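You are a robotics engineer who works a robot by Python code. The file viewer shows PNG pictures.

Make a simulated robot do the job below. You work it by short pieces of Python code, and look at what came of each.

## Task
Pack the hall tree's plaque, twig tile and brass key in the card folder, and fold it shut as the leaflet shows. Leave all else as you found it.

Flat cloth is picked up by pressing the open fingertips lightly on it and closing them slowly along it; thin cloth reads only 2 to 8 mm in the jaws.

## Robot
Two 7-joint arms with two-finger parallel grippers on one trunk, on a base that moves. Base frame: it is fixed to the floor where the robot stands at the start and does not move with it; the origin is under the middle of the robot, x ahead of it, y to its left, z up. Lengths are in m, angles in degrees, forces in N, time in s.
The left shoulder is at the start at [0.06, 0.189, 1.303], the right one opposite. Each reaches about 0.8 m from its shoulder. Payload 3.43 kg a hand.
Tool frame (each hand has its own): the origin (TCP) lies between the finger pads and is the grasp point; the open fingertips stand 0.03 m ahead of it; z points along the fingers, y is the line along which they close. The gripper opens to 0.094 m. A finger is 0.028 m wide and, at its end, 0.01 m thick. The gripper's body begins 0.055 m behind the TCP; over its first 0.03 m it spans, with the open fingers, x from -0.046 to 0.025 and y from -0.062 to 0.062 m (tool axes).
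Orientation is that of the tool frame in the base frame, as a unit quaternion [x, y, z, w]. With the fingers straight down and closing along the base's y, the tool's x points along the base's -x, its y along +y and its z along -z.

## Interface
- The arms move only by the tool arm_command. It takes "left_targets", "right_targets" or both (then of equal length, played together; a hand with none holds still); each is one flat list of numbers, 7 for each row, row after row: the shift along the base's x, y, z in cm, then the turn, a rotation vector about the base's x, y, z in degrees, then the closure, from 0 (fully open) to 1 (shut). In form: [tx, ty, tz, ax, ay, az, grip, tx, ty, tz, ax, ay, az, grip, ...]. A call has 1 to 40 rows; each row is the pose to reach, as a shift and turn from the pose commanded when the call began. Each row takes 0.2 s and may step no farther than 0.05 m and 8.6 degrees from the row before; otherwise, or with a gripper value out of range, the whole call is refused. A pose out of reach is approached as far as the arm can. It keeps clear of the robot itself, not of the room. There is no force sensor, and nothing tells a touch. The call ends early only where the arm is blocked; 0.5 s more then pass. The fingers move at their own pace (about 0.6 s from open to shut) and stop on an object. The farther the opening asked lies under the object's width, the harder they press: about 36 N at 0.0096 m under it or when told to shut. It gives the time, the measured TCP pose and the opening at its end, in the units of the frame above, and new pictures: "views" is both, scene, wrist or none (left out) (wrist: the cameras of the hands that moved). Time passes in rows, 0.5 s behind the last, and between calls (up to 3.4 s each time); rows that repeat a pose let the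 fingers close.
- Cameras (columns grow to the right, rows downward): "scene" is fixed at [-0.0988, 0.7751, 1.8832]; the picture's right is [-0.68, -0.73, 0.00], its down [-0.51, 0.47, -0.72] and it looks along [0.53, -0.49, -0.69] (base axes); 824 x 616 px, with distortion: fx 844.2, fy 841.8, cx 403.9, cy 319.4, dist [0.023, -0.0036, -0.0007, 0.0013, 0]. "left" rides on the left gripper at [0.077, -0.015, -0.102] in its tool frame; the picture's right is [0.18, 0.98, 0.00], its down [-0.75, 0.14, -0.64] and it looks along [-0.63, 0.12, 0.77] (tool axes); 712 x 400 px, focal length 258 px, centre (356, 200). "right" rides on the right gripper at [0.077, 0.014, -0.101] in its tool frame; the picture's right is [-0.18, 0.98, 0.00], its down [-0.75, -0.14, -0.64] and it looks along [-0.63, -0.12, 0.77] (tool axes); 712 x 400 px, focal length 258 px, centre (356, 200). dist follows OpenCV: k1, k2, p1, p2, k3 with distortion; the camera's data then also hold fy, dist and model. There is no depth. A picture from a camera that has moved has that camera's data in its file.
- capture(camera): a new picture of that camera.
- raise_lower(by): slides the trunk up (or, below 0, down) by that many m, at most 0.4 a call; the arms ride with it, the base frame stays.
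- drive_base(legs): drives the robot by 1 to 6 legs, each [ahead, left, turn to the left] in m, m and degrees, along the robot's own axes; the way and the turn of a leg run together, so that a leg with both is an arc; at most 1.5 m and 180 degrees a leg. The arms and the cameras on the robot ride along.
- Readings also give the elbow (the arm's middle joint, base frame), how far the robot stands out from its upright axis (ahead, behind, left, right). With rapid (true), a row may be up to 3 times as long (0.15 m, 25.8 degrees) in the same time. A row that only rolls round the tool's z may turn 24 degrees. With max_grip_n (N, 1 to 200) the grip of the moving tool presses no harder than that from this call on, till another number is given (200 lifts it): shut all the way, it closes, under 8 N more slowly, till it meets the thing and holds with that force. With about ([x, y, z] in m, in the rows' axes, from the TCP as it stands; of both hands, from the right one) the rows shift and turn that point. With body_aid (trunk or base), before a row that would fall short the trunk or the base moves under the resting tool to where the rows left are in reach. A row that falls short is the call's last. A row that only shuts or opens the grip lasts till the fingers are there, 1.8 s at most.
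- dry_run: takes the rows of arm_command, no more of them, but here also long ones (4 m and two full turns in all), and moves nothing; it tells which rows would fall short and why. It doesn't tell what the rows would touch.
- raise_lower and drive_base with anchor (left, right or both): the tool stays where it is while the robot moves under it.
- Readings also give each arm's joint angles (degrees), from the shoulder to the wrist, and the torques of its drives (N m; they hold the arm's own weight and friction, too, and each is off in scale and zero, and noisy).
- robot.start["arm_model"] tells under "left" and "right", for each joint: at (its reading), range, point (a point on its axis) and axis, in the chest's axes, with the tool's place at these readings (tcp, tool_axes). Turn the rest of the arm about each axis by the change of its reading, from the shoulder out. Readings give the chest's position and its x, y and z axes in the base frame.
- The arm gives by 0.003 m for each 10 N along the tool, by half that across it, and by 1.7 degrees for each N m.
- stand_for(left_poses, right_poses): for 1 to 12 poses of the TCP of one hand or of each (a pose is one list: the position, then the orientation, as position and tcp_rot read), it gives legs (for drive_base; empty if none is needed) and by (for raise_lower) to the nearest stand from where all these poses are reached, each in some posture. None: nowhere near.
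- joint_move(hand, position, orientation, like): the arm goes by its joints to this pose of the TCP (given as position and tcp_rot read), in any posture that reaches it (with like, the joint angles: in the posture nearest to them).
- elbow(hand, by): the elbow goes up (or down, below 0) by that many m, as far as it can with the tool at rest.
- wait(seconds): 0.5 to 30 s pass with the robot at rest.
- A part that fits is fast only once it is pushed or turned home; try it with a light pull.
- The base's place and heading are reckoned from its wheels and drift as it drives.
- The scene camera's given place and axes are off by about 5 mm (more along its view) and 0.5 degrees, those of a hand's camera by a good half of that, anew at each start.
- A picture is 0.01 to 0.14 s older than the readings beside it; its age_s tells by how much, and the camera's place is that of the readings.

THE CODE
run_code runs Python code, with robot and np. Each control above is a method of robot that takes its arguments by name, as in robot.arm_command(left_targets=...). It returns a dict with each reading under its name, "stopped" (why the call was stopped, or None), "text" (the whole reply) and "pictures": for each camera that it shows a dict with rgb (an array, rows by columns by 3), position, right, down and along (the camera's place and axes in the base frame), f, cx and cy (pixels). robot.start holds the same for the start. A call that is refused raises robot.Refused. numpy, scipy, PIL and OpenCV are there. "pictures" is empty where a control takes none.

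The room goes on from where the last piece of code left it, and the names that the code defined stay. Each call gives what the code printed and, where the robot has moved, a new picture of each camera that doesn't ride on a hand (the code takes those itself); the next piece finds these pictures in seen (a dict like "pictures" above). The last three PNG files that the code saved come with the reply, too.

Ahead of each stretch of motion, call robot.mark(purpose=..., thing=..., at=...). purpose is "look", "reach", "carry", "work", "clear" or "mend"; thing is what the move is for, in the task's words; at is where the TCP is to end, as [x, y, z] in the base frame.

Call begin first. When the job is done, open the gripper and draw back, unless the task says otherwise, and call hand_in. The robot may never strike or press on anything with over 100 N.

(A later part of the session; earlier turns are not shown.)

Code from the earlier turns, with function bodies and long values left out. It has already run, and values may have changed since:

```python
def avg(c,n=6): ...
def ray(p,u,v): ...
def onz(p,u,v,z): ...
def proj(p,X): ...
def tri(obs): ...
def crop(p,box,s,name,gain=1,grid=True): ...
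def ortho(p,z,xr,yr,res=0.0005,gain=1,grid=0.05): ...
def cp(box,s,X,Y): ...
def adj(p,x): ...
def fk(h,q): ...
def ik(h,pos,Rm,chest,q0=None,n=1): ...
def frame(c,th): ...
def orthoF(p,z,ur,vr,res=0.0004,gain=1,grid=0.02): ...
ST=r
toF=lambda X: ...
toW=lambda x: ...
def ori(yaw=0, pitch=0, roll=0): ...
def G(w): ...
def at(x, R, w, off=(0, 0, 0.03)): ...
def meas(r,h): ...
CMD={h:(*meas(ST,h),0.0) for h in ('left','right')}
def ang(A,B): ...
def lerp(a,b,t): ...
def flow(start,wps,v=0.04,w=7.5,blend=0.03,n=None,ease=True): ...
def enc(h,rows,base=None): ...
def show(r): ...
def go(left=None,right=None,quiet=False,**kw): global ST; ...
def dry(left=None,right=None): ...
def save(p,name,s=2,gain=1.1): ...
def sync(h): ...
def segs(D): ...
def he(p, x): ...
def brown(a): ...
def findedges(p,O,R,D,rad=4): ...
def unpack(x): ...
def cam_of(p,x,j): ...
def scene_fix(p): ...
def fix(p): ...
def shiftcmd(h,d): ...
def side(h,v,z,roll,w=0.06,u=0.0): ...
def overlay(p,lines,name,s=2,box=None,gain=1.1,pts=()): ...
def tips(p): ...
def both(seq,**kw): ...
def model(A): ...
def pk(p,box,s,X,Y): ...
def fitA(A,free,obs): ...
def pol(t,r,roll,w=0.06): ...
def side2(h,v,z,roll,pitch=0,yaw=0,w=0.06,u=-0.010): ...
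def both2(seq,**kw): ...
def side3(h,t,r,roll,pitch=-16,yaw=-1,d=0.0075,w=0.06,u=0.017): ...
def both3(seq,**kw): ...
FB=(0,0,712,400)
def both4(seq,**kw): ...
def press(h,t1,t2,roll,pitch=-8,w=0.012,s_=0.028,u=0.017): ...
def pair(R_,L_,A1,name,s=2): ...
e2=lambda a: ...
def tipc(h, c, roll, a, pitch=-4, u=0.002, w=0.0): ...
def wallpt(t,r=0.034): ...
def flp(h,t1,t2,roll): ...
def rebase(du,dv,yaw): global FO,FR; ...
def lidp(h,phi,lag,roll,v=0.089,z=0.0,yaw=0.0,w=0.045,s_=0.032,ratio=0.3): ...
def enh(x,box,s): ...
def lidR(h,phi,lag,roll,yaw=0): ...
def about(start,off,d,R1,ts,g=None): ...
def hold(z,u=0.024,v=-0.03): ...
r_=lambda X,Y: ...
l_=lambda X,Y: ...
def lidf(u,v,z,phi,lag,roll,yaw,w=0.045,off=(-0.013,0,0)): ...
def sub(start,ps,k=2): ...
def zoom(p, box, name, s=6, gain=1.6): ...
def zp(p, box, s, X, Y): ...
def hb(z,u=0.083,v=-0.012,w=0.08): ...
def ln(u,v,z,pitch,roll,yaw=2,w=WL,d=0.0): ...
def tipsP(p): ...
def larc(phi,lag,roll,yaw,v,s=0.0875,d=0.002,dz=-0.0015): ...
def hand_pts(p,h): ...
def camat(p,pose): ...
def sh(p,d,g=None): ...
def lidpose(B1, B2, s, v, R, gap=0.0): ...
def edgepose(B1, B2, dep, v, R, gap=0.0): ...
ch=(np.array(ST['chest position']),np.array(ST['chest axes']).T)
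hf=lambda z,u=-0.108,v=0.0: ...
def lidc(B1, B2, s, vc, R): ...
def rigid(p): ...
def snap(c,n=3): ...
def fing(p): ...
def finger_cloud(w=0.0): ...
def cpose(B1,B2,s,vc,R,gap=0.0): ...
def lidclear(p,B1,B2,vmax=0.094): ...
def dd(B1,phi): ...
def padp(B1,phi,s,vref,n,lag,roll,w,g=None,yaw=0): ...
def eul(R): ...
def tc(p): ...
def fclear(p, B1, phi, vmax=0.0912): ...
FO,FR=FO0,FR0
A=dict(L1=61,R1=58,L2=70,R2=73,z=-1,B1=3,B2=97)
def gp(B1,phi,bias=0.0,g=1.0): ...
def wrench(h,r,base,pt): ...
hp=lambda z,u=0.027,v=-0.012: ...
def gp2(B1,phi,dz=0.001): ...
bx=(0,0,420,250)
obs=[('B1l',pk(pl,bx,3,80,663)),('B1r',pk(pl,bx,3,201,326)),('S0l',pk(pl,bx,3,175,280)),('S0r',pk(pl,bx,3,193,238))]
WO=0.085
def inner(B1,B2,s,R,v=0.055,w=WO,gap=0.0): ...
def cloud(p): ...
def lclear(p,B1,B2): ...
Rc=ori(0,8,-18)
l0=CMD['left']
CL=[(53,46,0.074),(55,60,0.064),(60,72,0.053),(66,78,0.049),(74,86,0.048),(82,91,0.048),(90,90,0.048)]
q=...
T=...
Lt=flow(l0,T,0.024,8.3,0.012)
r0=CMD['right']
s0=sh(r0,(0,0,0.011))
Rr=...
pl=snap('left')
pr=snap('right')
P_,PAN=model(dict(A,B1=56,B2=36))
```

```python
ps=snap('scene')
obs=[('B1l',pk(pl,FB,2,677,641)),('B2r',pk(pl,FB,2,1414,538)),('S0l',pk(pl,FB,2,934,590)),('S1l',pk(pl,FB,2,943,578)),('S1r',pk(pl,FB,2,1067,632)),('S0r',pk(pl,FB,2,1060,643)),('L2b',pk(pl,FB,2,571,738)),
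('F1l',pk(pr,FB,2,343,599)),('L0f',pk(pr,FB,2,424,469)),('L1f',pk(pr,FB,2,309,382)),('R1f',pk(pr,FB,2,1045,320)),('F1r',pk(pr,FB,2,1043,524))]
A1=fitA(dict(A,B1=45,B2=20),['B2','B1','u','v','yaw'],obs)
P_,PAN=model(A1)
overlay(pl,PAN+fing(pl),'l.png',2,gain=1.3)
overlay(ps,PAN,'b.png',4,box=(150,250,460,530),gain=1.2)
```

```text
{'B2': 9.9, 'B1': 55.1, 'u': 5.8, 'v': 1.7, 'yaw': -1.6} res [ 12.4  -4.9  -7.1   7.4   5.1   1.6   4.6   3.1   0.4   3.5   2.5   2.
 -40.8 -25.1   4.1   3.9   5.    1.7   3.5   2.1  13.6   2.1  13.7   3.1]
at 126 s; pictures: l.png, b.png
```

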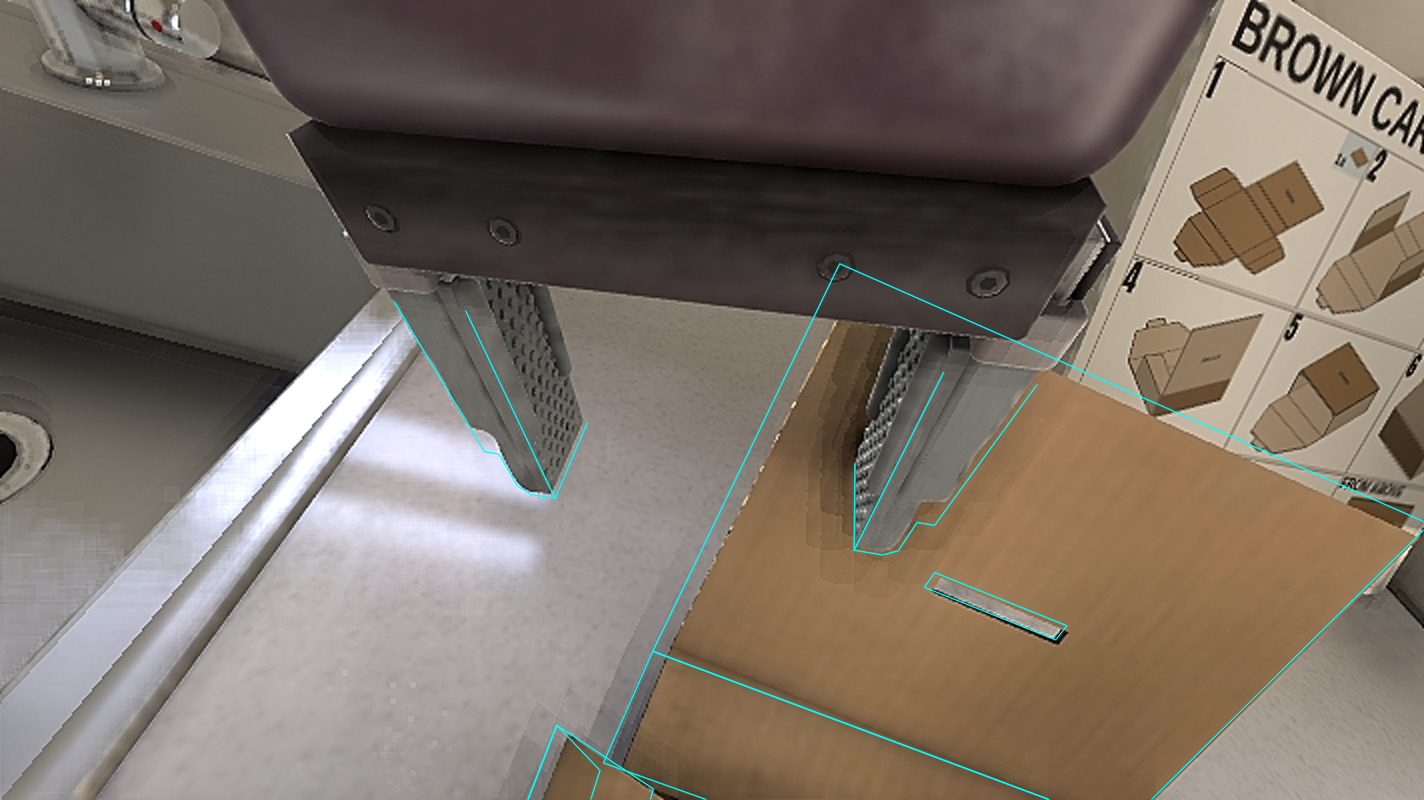

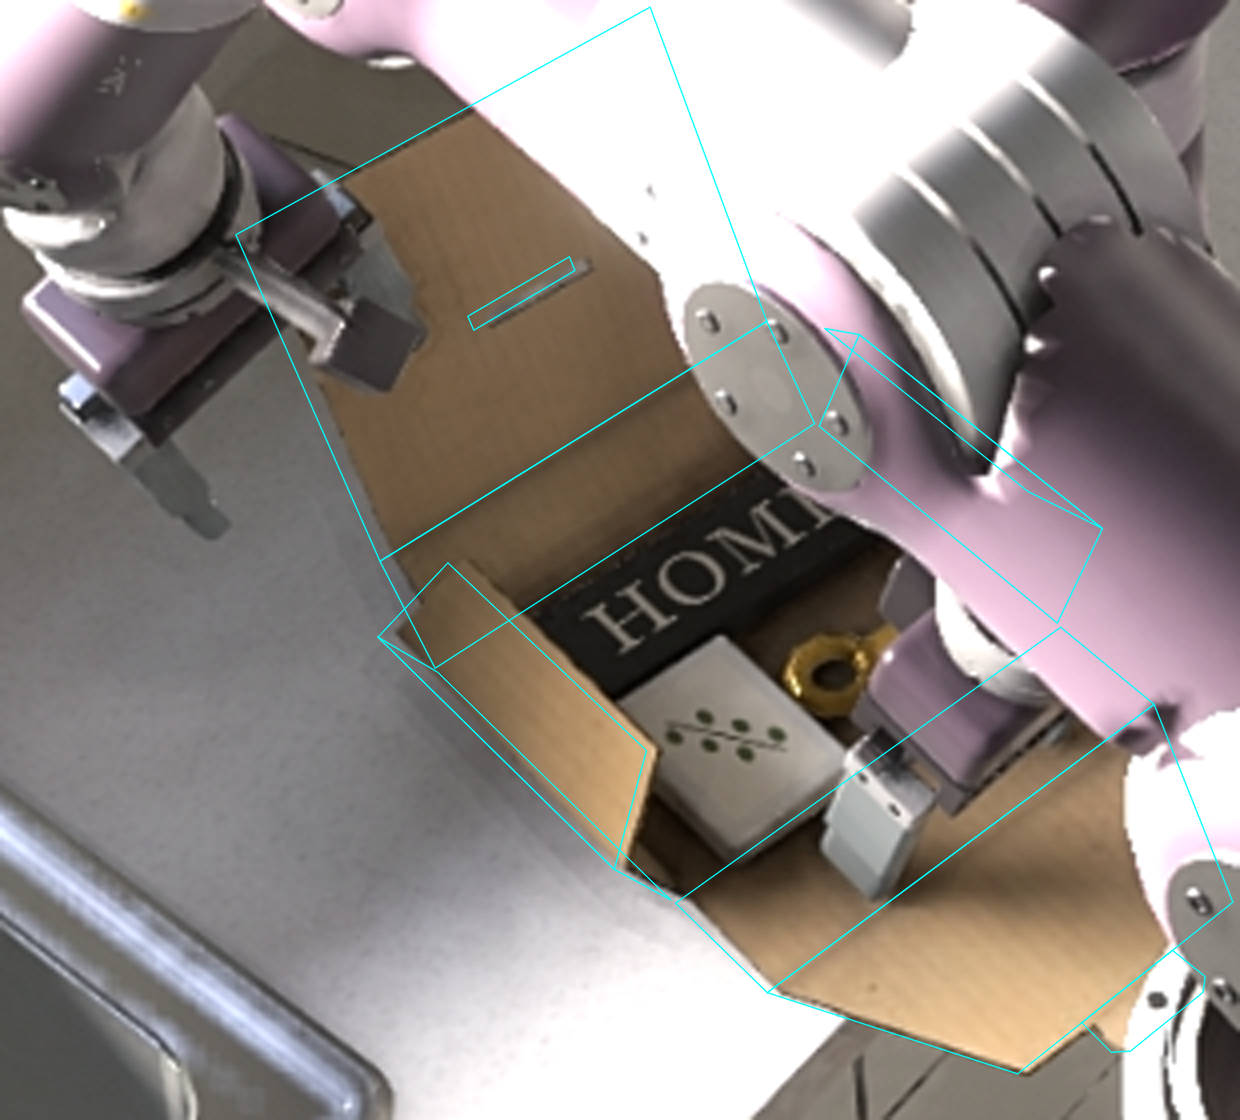

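```python
bs=(150,250,460,530)
obs[6]=('L1b',pk(pl,FB,2,571,738))
obs+= [('F2l',pk(ps,bs,4,1020,1070)),('F1l',pk(ps,bs,4,778,988)),('L1b',pk(ps,bs,4,397,632)),('B1l',pk(ps,bs,4,398,556))]
A1=fitA(dict(A,B1=45,B2=20),['B2','B1','u','v','yaw'],obs)
rebase(A1['u'],A1['v'],A1['yaw'])
A=dict(L1=61,R1=58,L2=70,R2=73,z=-1,B1=A1['B1'],B2=A1['B2'])
P_,PAN=model(A)
overlay(pl,PAN+fing(pl),'l.png',2,gain=1.3)
p=(pl['tcp'][0],pl['tcp'][1],CMD['left'][2]); print(tc(p),eul(p[1]),fclear(p,A['B1'],A['B1']+A['B2']))
print(np.degrees(np.arctan2(FR[1,0],FR[0,0])),FO)
```

```text
{'B2': 22.6, 'B1': 42.2, 'u': 2.0, 'v': -3.9, 'yaw': -2.6} res [ 2.5 -3.7 -0.5 -0.1  1.1 -0.7  0.8  0.4 -0.4  0.9  1.6 -0.2 -2.6 -0.6
 -0.8  1.4 -0.4  0.4 -2.4  1.4  1.5 -0.7  1.5 -3.3  1.9  1.2  0.2  0.5
 -0.2 -0.7 -2.  -0.6]
[126.9 106.3  97.2] [  3.   9. -18.] [None, (1, 64)]
-1.0560175112696388 [0.5534359  0.29914775 0.9127    ]
at 126 s; pictures: l.png
```

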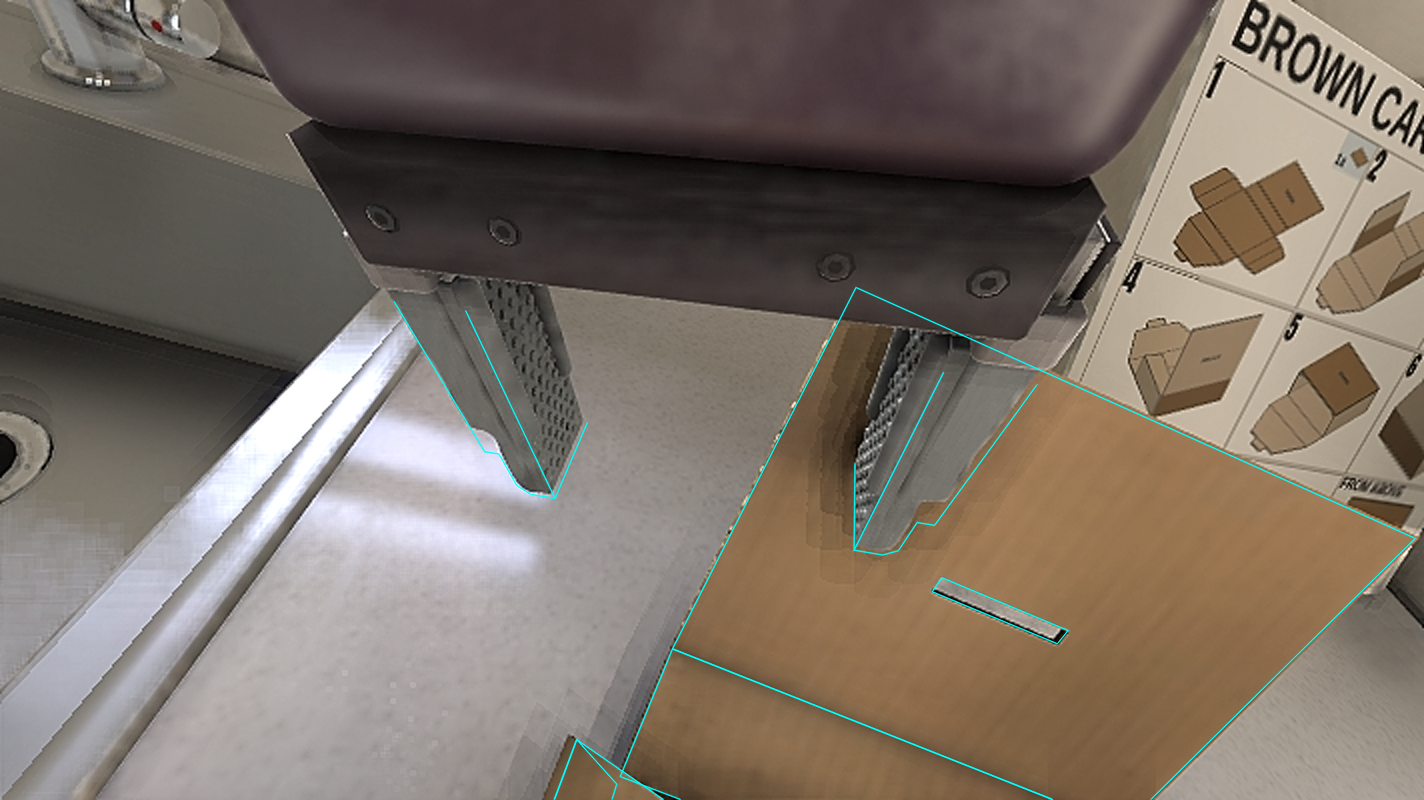

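```python
l0=CMD['left']
W1=[sh(l0,(-0.001,0.008,0),G(0.07)),sh(l0,(0.0,0.020,0.0),G(0.05)),sh(l0,(0.005,0.030,0.0),G(0.045)),sh(l0,(0.020,0.032,0.0),G(0.045)),sh(l0,(0.034,0.032,0.0),G(0.045))]
for p in W1: print(round(cloud(p)[1][cloud(p)[0][:,2]>-0.054,1].min()*1000),end=' ')
robot.mark(purpose='mend',thing='card folder lid',at=list(W1[-1][0]))
r=go(W1)
pl=snap('left')
P_,PAN=model(dict(A,B1=46,B2=28))
overlay(pl,PAN+fing(pl),'l.png',2,gain=1.3)
```

```text
71 92 105 107 107 left tip [161.1 138.2  97.1] err [0.2 0.4 0.4] aerr [-0.   0.3  0.2] w 0.0453 q [0.5, 71.1, -3.9, 64.5, 26.6, 45.8, -24.8] tq [-0.27, -18.06, -9.85, -3.82, 0.42, -0.06, 0.02]
right tip [-98.4  -3.    5.3] err [-0.9  0.7  8.3] aerr [ 0.  -0.2  0.1] w 0.0799 q [-46.9, 49.4, 26.8, 107.5, 43.1, -20.8, 8.2] tq [-2.13, -5.23, -2.47, -0.62, 0.03, 0.95, -0.11]
at 128 s; pictures: scene, l.png
```

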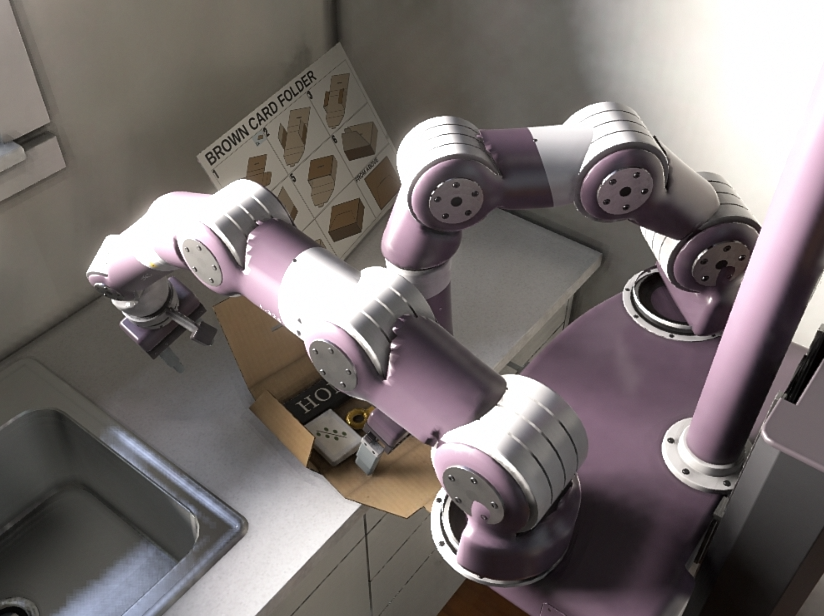

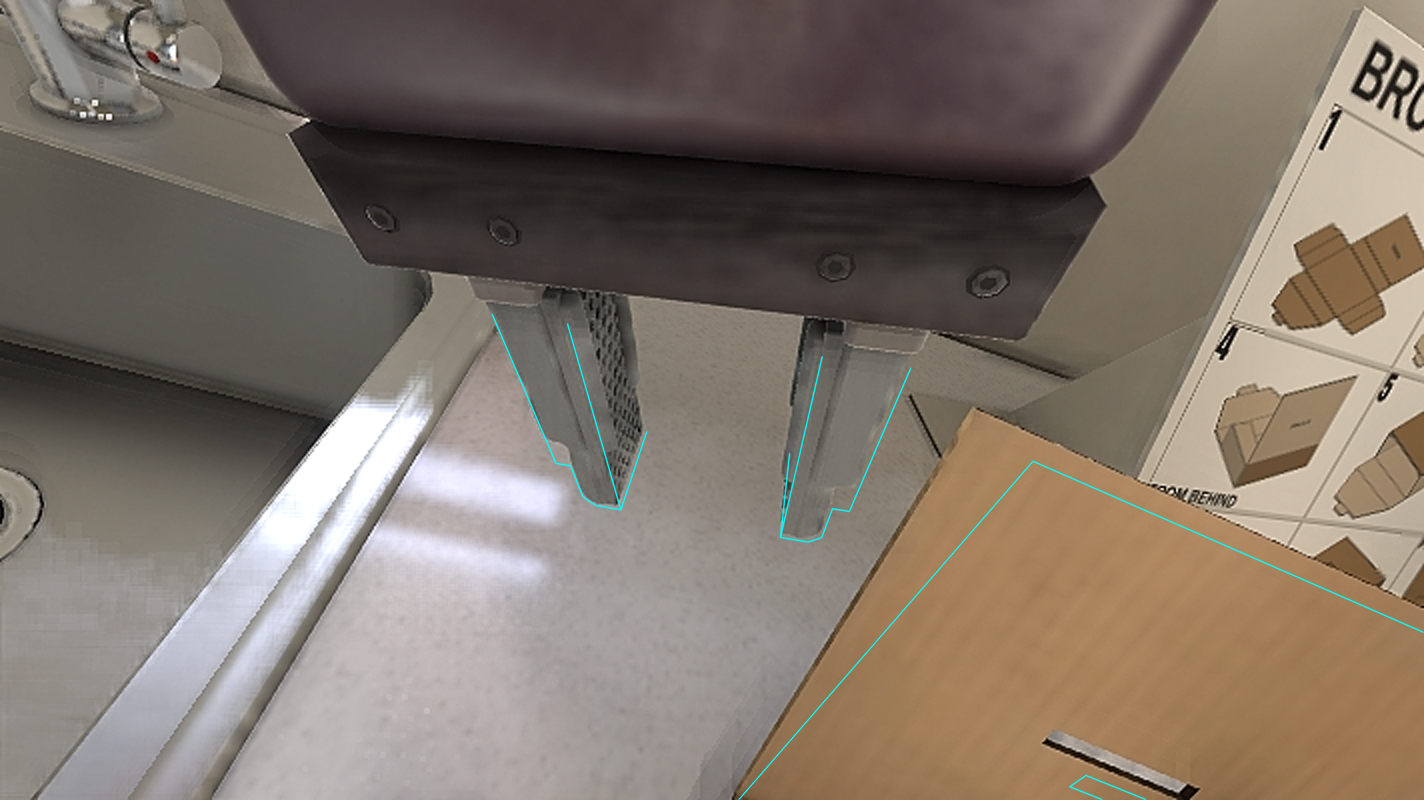

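```python
obs=[('B2l',pk(pl,FB,2,977,409)),('S0l',pk(pl,FB,2,1044,741)),('S1l',pk(pl,FB,2,1056,730)),('S1r',pk(pl,FB,2,1198,789)),('B1l',pk(pl,FB,2,737,798))]
A=fitA(dict(A,B1=43,B2=23),['B2','B1'],obs)
b1,b2=A['B1'],A['B2']
def topedge(B1,B2,dep,R,w=WO,v=0.055,gap=0.0):
    # lid's top edge on the inner finger's near side, dep above its tip; v of the pad's tip
    phi=B1+B2; c=np.array([0.0709,-0.001])+0.046*e2(B1)+0.1368*e2(phi)-0.001*e2(phi+90)
    p=at((c[0],0,c[1]),R,w,off=(0.0135+gap,-w/2,0.03-dep)); t=toF(p[0]+R@[0.0135,-w/2,0.03])
    return sh(p,(0,v-t[1],0))
l0=CMD['left']
App=[at((0.186,0.134,0.098),ori(0,10,-18),0.05),at((0.196,0.112,0.100),ori(0,11,-18),0.07),topedge(b1,b2,0.042,ori(0,11,-18),gap=0.006)]
La=flow(l0,App,0.022,6,0.012,ease=False)
for p in La: print(tc(p),round(0.094*(1-p[2]),3),lclear(p,b1,b2))
K=[topedge(b1+2,b2+4,0.042,ori(0,10,-18)),topedge(48,36,0.046,ori(0,9,-18)),topedge(52,45,0.056,Rc),inner(56,58,0.066,Rc),inner(61,71,0.054,Rc),inner(66,77,0.049,Rc)]
for t,p in zip([(b1+2,b2+4),(48,36),(52,45),(56,58),(61,71),(66,77)],K): print(tc(p),lclear(p,*t))
Lc=flow(La[-1],K,0.017,6,0.008)
print(len(La),len(Lc)); r=dry(La+Lc)
```

```text
{'B2': 19.9, 'B1': 44.0} res [-0.2 -0.7 -0.1 -0.6 -0.4  1.3 -1.5  1.6  0.4  0.6]
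[181.8 133.2  97.9] 0.05 None
[193.5 116.3  99.8] 0.066 (np.float64(-6.9), [0.014, -0.047, -0.013])
[192.2  96.2 104.6] 0.085 (np.float64(-6.6), [0.014, -0.042, -0.009])
[171.4  96.1 110. ] (np.float64(0.5), [0.014, -0.042, -0.013])
[137.5  96.1 114.8] (np.float64(0.3), [0.014, -0.042, -0.017])
[103.6  96.6 107.1] (np.float64(0.0), [0.014, -0.042, -0.027])
[82.2 96.6 85.3] (np.float64(0.5), [0.014, -0.042, 0.03])
[69.3 96.6 67.5] (np.float64(0.8), [0.014, -0.042, 0.03])
[62.6 96.6 58.8] (np.float64(1.0), [0.014, -0.042, 0.03])
3 11
every row is in reach
at 128 s; pictures: scene
```

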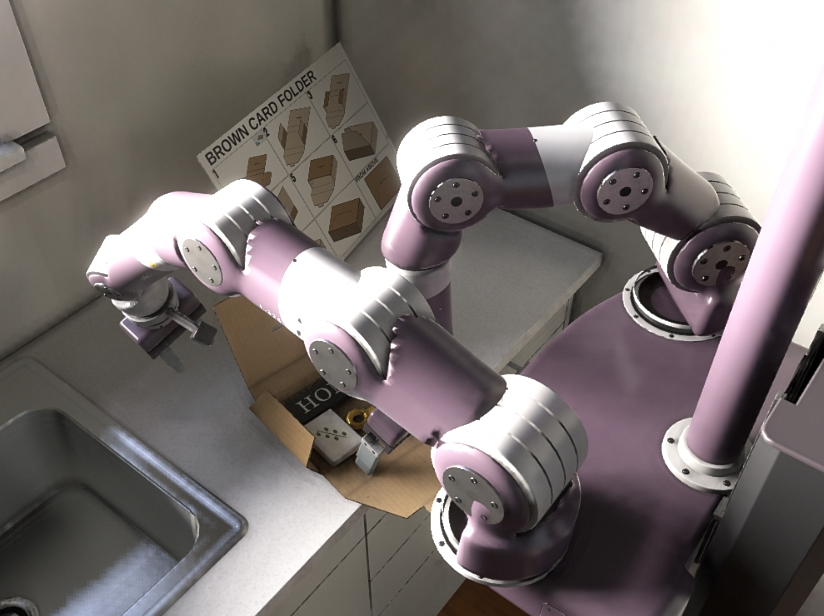

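```python
La=[at((0.181,0.137,0.098),ori(0,10,-18),0.045),at((0.196,0.124,0.100),ori(0,11,-18),0.045),at((0.197,0.106,0.103),ori(0,11,-18),0.07),App[-1]]
Lc=flow(La[-1],K,0.016,6,0.008)
robot.mark(purpose='work',thing='card folder lid',at=list(Lc[-1][0]))
r=go(La+Lc)
pl=snap('left'); pr=snap('right'); ps=snap('scene')
P_,PAN=model(dict(A,B1=66,B2=77))
overlay(pl,PAN+fing(pl),'l.png',2,gain=1.3)
overlay(ps,PAN,'b.png',4,box=(150,250,460,530),gain=1.2)
```

```text
left tip [61.9 95.8 61.4] err [-0.6 -0.6  2.6] aerr [-0.2  0.   0.1] w 0.0846 q [-2.3, 54.6, 12.1, 89.1, 48.4, 25.2, -48.2] tq [-0.13, -15.06, -7.38, -1.31, 0.04, 0.18, -0.03]
right tip [-98.4  -3.    5.3] err [-0.9  0.7  8.3] aerr [ 0.  -0.2  0.1] w 0.0799 q [-46.9, 49.5, 26.7, 107.5, 43.1, -20.8, 8.1] tq [-2.05, -5.78, -2.45, -0.34, 0.01, 0.91, -0.06]
at 131 s; pictures: scene, l.png, b.png
```

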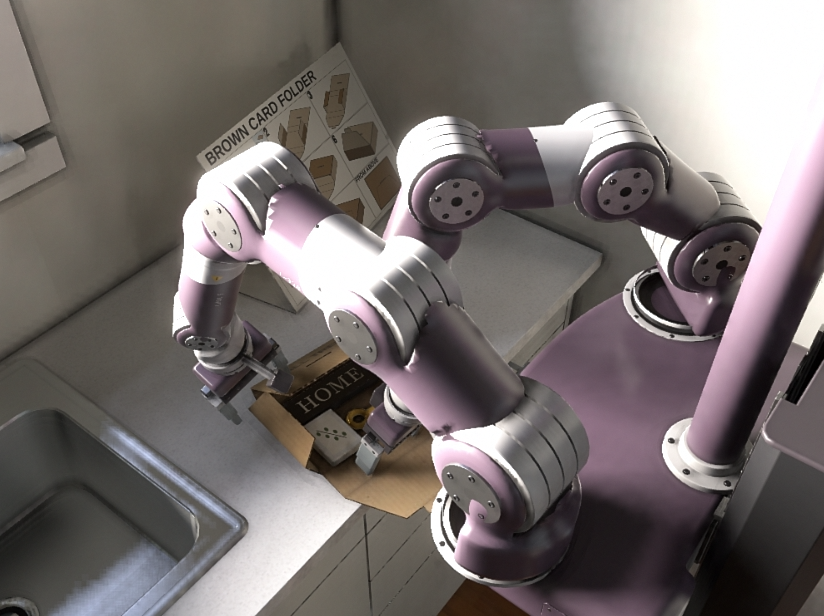

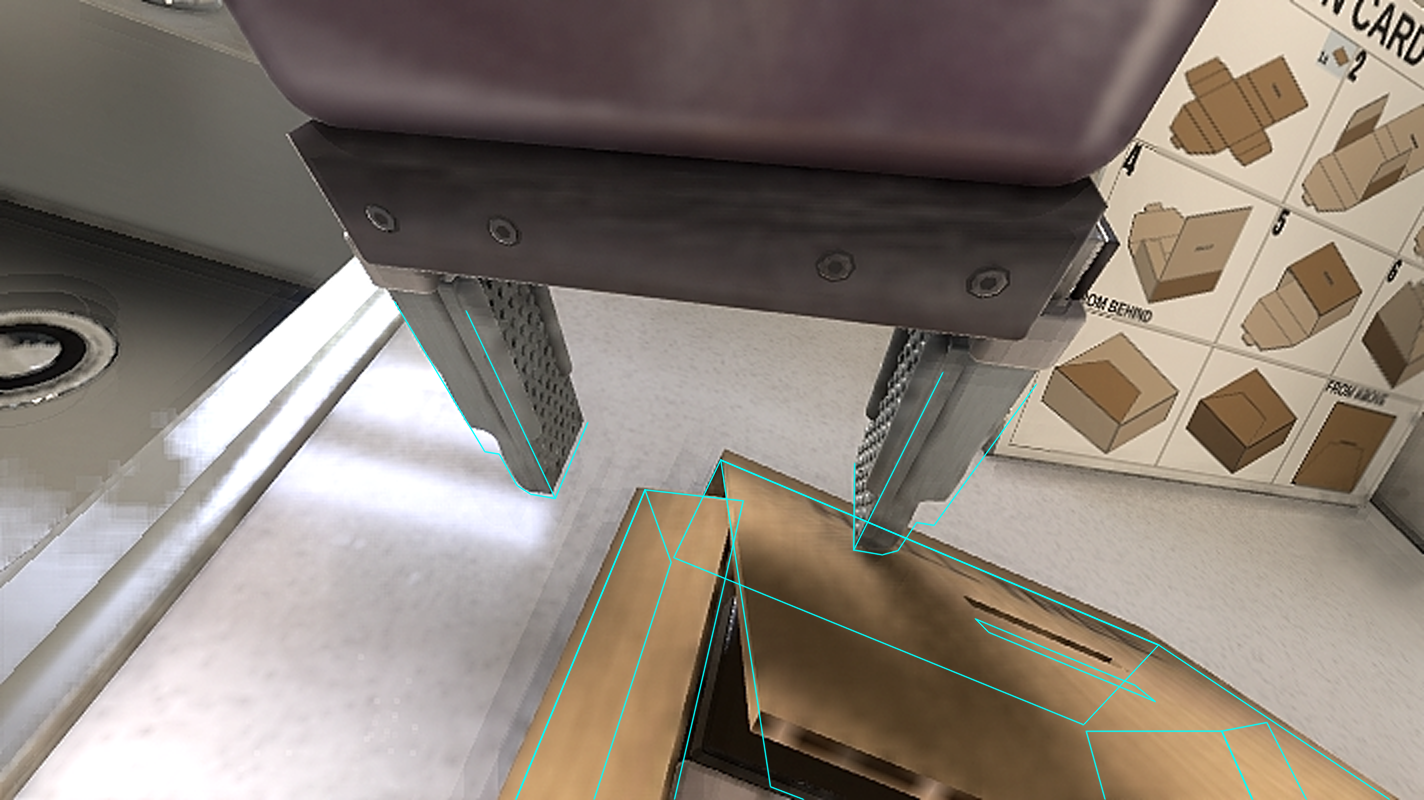

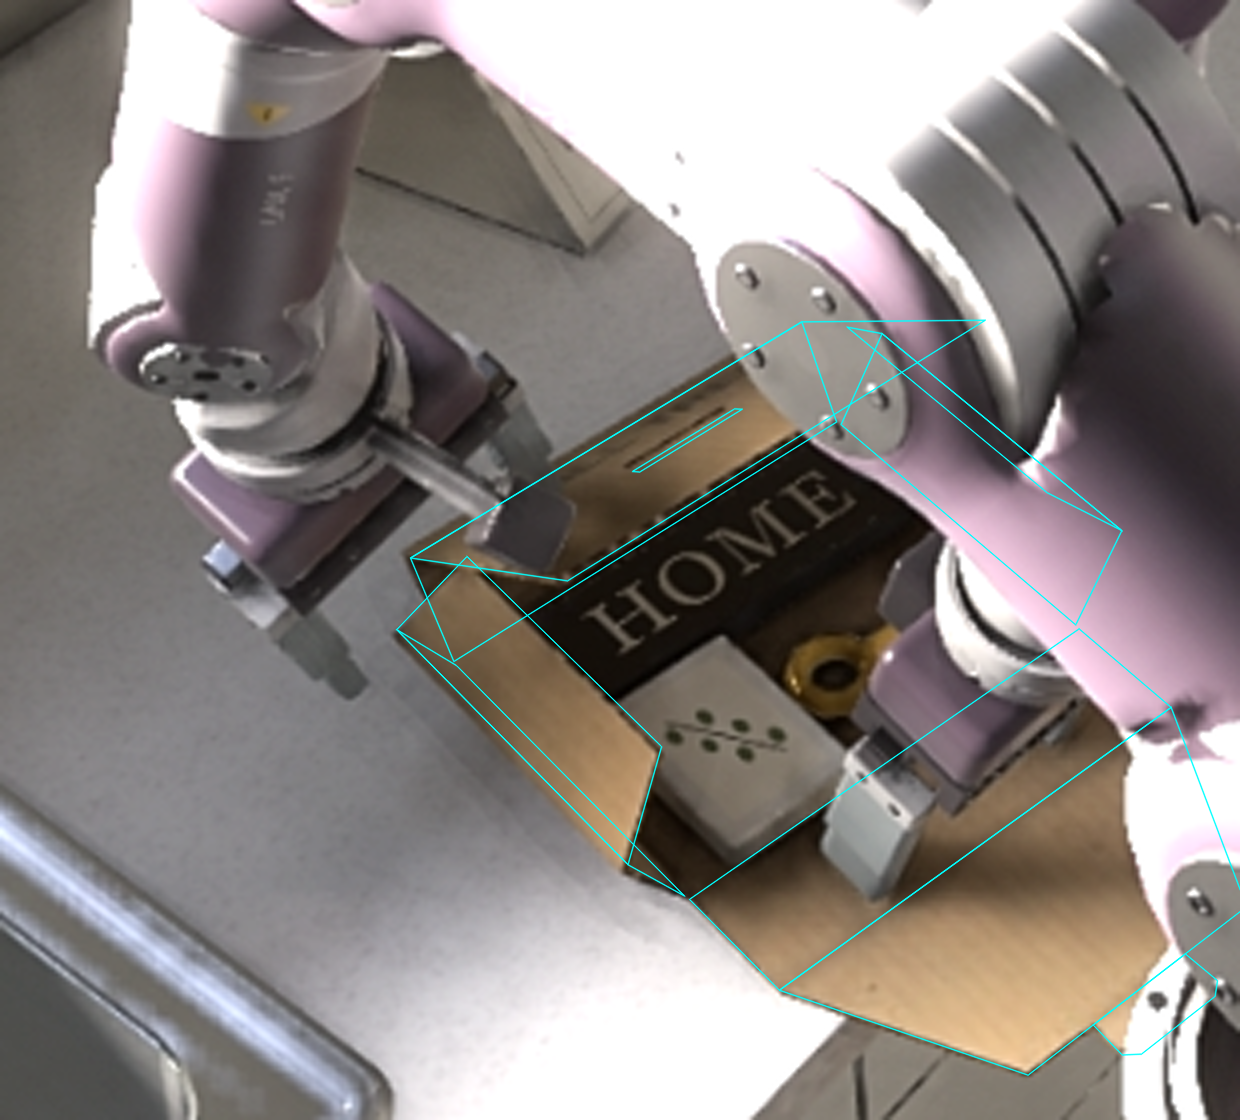

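```python
obs=[('B1l',pk(pl,FB,2,722,458)),('B2l',pk(pl,FB,2,752,730)),('S0l',pk(pl,FB,2,966,599)),('S0r',pk(pl,FB,2,1108,660))]
A=fitA(dict(A,B1=60,B2=80),['B2','B1'],obs)
P,R=pl['tcp']; X=toF(P+R@[0.0135,-WO/2,0.03]); c=np.array([0.0709,-0.001])+0.046*e2(A['B1']); s_now=np.linalg.norm(X[[0,2]]-c); print(X,s_now)
K2=[inner(63,86,s_now,Rc),inner(67,90,s_now,Rc)]
print(tc(CMD['left']),[tc(p) for p in K2])
r=go(sub(CMD['left'],K2,2))
pl=snap('left'); pr=snap('right')
P_,PAN=model(dict(A,B1=67,B2=89,L2=85,R2=85))
overlay(pl,PAN+fing(pl),'l.png',2,gain=1.3)
overlay(pr,PAN,'r.png',2)
```

```text
{'B2': 88.8, 'B1': 55.2} res [ 0.6  3.3 -1.8 -0.   3.7 -1.  -0.3 -1.8]
[0.05128304 0.05472497 0.07238532] 0.05807137339622304
[62.6 96.6 58.8] [array([54. , 96.6, 58.2]), array([47.3, 96.6, 52.4])]
left tip [48.2 95.9 55.6] err [ 0.8 -0.7  3.1] aerr [-0.1 -0.1  0.2] w 0.0846 q [-2.1, 52.7, 15.3, 90.8, 53.4, 23.4, -53.9] tq [-0.82, -14.08, -7.03, -0.77, -0.06, 0.29, -0.04]
right tip [-98.4  -3.    5.3] err [-0.9  0.7  8.3] aerr [ 0.  -0.2  0.1] w 0.0799 q [-46.9, 49.5, 26.7, 107.5, 43.1, -20.8, 8.1] tq [-1.94, -5.98, -2.22, -0.36, -0.07, 0.91, -0.01]
at 132 s; pictures: scene, l.png, r.png
```

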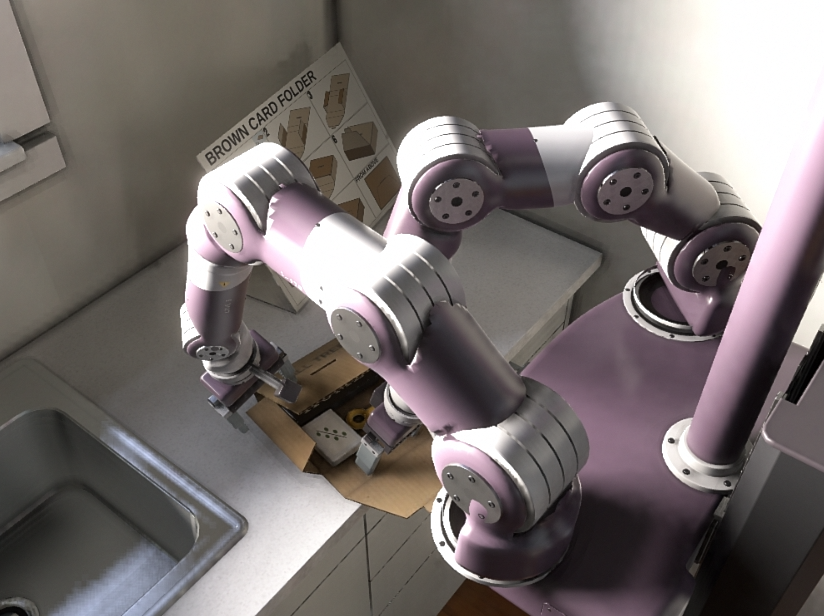

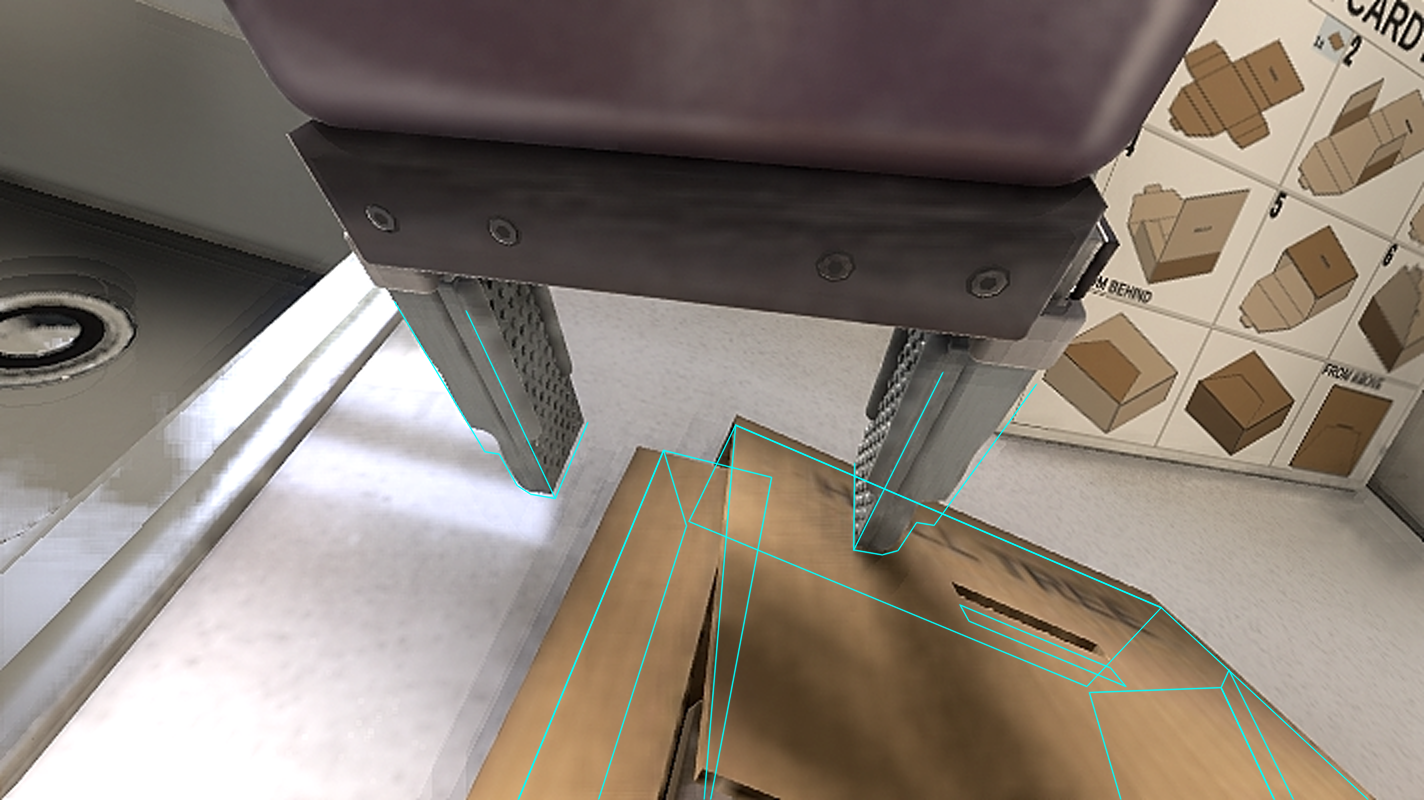

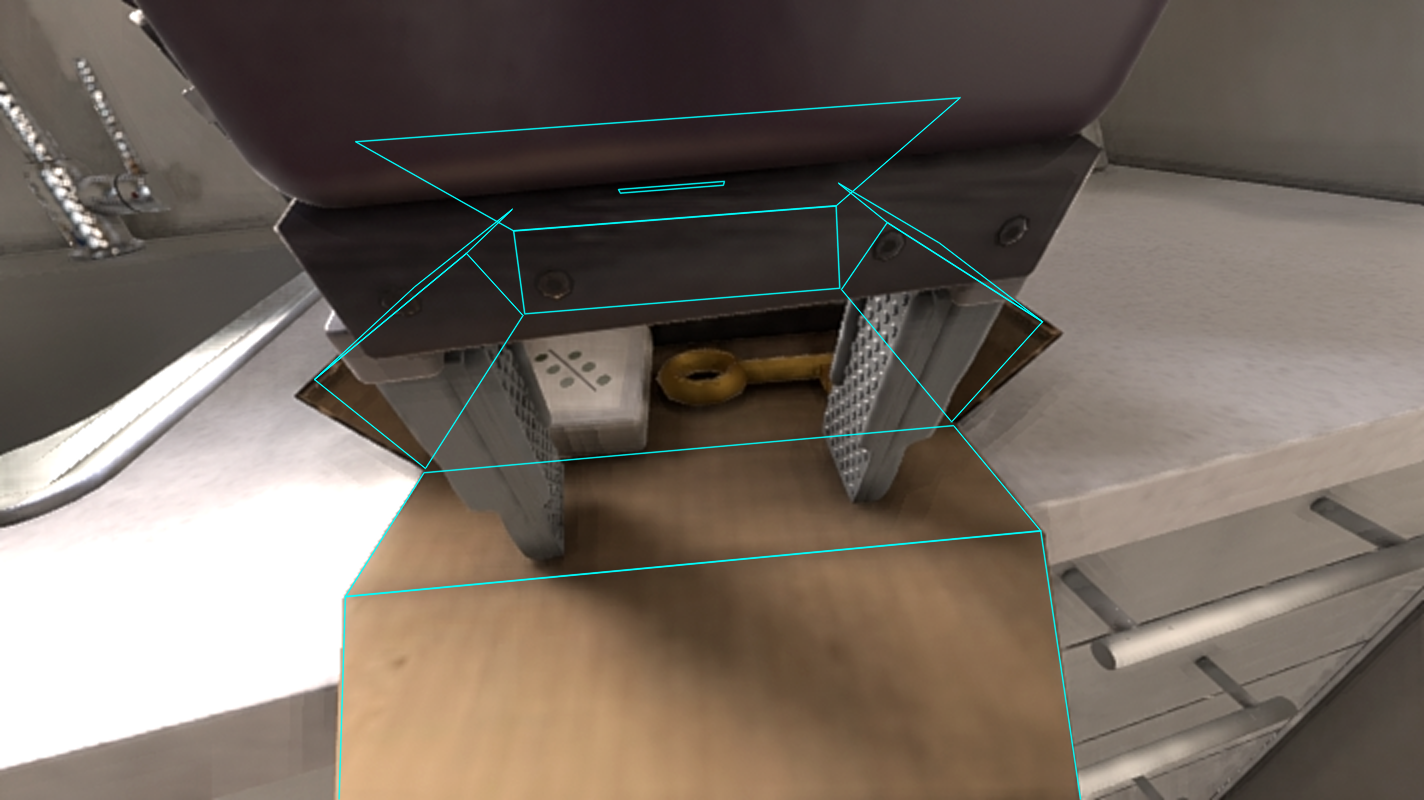

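```python
obs=[('B1l',pk(pl,FB,2,736,424)),('B2l',pk(pl,FB,2,700,775)),('S0l',pk(pl,FB,2,953,585)),('S0r',pk(pl,FB,2,1097,649)),('L1b',pk(pl,FB,2,640,448)),('L1f',pk(pr,FB,2,301,396)),('R1f',pk(pr,FB,2,1057,333))]
A=fitA(dict(A,B1=60,B2=92,L2=90,R2=90),['B2','B1','L1','R1'],obs)
NAMES=['L1','L2','R1','R2','B1','B2','S','F1','F2','T']
def polyd(Q,poly):
    V=np.array(poly[:-1]); n=np.cross(V[1]-V[0],V[2]-V[0]); n/=np.linalg.norm(n)
    ins=np.ones(len(Q),bool); best=np.full(len(Q),9.)
    for a,b in zip(V,np.roll(V,-1,0)):
        e=b-a; ins&=(np.cross(e,Q-a)@n)>=0
        t=np.clip((Q-a)@e/(e@e),0,1); best=np.minimum(best,np.linalg.norm(Q-a-t[:,None]*e,axis=1))
    return np.where(ins,abs((Q-V[0])@n),best)
def gaps(p,A,lim=6):
    F,Q=cloud(p); _,PAN=model(dict(A,z=-1)); o={}
    for nm,poly in zip(NAMES,PAN):
        if nm=='S': continue
        d=polyd(Q,poly)*1000-1
        for lab,m in(('+',(F[:,1]>0)&(F[:,2]>-0.054)),('-',(F[:,1]<0)&(F[:,2]>-0.054)),('b',F[:,2]<=-0.054)):
            if m.any() and d[m].min()<lim: o[nm+lab]=round(float(d[m].min()),1)
    o['zmin']=round(float(Q[:,2].min()*1000),1); return o
def piv(u,v,z,yaw,pitch,roll,w): return at((u,v,z),ori(yaw,pitch,roll),w,off=(0.0135,-w/2,0.03))
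print((toF(CMD['left'][0]+CMD['left'][1]@[0.0135,-WO/2,0.03])*1000).round(1))
Aa=dict(A,B1=60,B2=112,L1=46,L2=113,R1=46,R2=113); Ab=dict(Aa,L1=86,L2=94)
q=ST['left_joint angles']
for t,AA in(((0.033,0.067,0.047,0,8,-30,0.075),Aa),((0.033,0.067,0.047,0,8,-30,0.030),Ab),((0.033,0.067,0.047,-12,6,-30,0.065),Ab),((0.033,0.067,0.047,-35,1,-29,0.08),Ab),((0.033,0.067,0.047,-55,-4,-28,0.085),Ab),((0.033,0.067,0.047,-70,-7,-27,0.085),Ab),((0.033,0.067,0.047,-80,-9,-27,0.08),Ab),((0.031,0.067,0.046,-80,-9,-27,0.046),dict(Ab,B1=90,B2=90))):
    p=piv(*t); e,q=ik('left',p[0],p[1],ch,q)[0]; w=t[-1]
    print(t[3:],round(e,2),q.round(0),gaps(p,AA,8),[(toF(p[0]+p[1]@[x,w/2,0.03])*1000).round(0).tolist() for x in(0.0135,-0.0135)])
```

```text
{'B2': 97.5, 'B1': 58.3, 'L1': 49.4, 'R1': 47.5} res [ 0.4  2.6 -3.  -1.   1.6 -1.4  1.6  0.4 -0.5 -1.2  1.4  0.6  0.1 -0.1]
[35.8 55.  63.8]
(0, 8, -30, 0.075) 0.0 [  5.  60.  16.  83.  60.  37. -66.] {'B2-': -0.6, 'zmin': 6.0} [[33.0, 132.0, 10.0], [60.0, 134.0, 13.0]]
(0, 8, -30, 0.03) 0.0 [  2.  58.  17.  85.  62.  36. -66.] {'L1+': -0.9, 'L2+': 2.3, 'L2-': 4.7, 'B2+': 6.4, 'B2-': -0.6, 'zmin': 28.5} [[33.0, 93.0, 32.0], [60.0, 95.0, 35.0]]
(-12, 6, -30, 0.065) 0.0 [  3.  61.  15.  80.  55.  39. -72.] {'L2-': 4.7, 'B2-': -0.6, 'zmin': 13.1} [[46.0, 123.0, 16.0], [73.0, 119.0, 22.0]]
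(-35, 1, -29, 0.08) 0.0 [  1.  66.  11.  72.  43.  45. -81.] {'L2-': 4.7, 'B2-': -0.6, 'zmin': 13.2} [[79.0, 125.0, 16.0], [101.0, 111.0, 24.0]]
(-55, -4, -28, 0.085) 0.0 [ -1.  70.   8.  65.  35.  52. -91.] {'L2-': 4.7, 'B2-': -0.6, 'zmin': 17.6} [[102.0, 108.0, 20.0], [118.0, 88.0, 29.0]]
(-70, -7, -27, 0.085) 0.08 [  -3.   81.  -12.   73.   32.   54. -102.] {'L2-': 4.7, 'B2-': -0.6, 'zmin': 23.3} [[112.0, 88.0, 25.0], [121.0, 65.0, 36.0]]
(-80, -9, -27, 0.08) 0.51 [  -4.   80.  -12.   74.   32.   54. -111.] {'L2-': 4.7, 'B2-': -0.8, 'zmin': 28.2} [[111.0, 74.0, 30.0], [115.0, 50.0, 41.0]]
(-80, -9, -27, 0.046) 0.0 [  -4.   78.  -11.   79.   33.   53. -112.] {'L2-': 3.7, 'B1+': 3.8, 'B2+': 5.3, 'B2-': 0.0, 'zmin': 34.5} [[76.0, 71.0, 36.0], [80.0, 47.0, 47.0]]
at 132 s; pictures: none, as the robot has not moved
```

```python
def lagged(rows,g0):
    # the jaws answer sooner than the arm: give each opening one row later
    gs=[g0]+[p[2] for p in rows]; return [(p[0],p[1],g) for p,g in zip(rows+[rows[-1]],gs)]
D=[piv(0.035,0.058,0.059,0,8,-21,0.085),piv(0.034,0.062,0.054,0,8,-24.5,0.080),piv(0.033,0.065,0.049,0,8,-28,0.075),piv(0.033,0.067,0.046,0,8,-30,0.068)]
C=[piv(0.033,0.067,0.046,0,8,-30,w) for w in(0.058,0.048,0.040,0.034,0.030)]
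rows=lagged(D+C,CMD['left'][2])
robot.mark(purpose='work',thing='card folder lid and left wall',at=list(rows[-1][0]))
r=go(rows)
pl=snap('left'); pr=snap('right'); ps=snap('scene')
P_,PAN=model(dict(A,B1=62,B2=110,L1=88,L2=92,R1=44,R2=115))
overlay(pl,PAN+fing(pl),'l.png',2,gain=1.3)
overlay(pr,PAN,'r.png',2)
overlay(ps,PAN,'b.png',4,box=(150,250,460,530),gain=1.2)
```

```text
left tip [46.6 82.1 40.9] err [0.1 1.1 0.8] aerr [ 0.3 -0.2  0.2] w 0.0312 q [2.0, 57.1, 18.3, 84.2, 62.6, 35.0, -66.7] tq [-2.76, -15.44, -7.67, -0.91, 0.53, 1.44, 0.14]
right tip [-98.4  -3.    5.3] err [-0.9  0.7  8.3] aerr [ 0.  -0.2 -0. ] w 0.0799 q [-46.9, 49.4, 26.8, 107.5, 43.1, -20.8, 8.3] tq [-2.65, -5.47, -2.5, -1.13, -0.25, 0.93, -0.09]
at 135 s; pictures: scene, l.png, r.png, b.png
```

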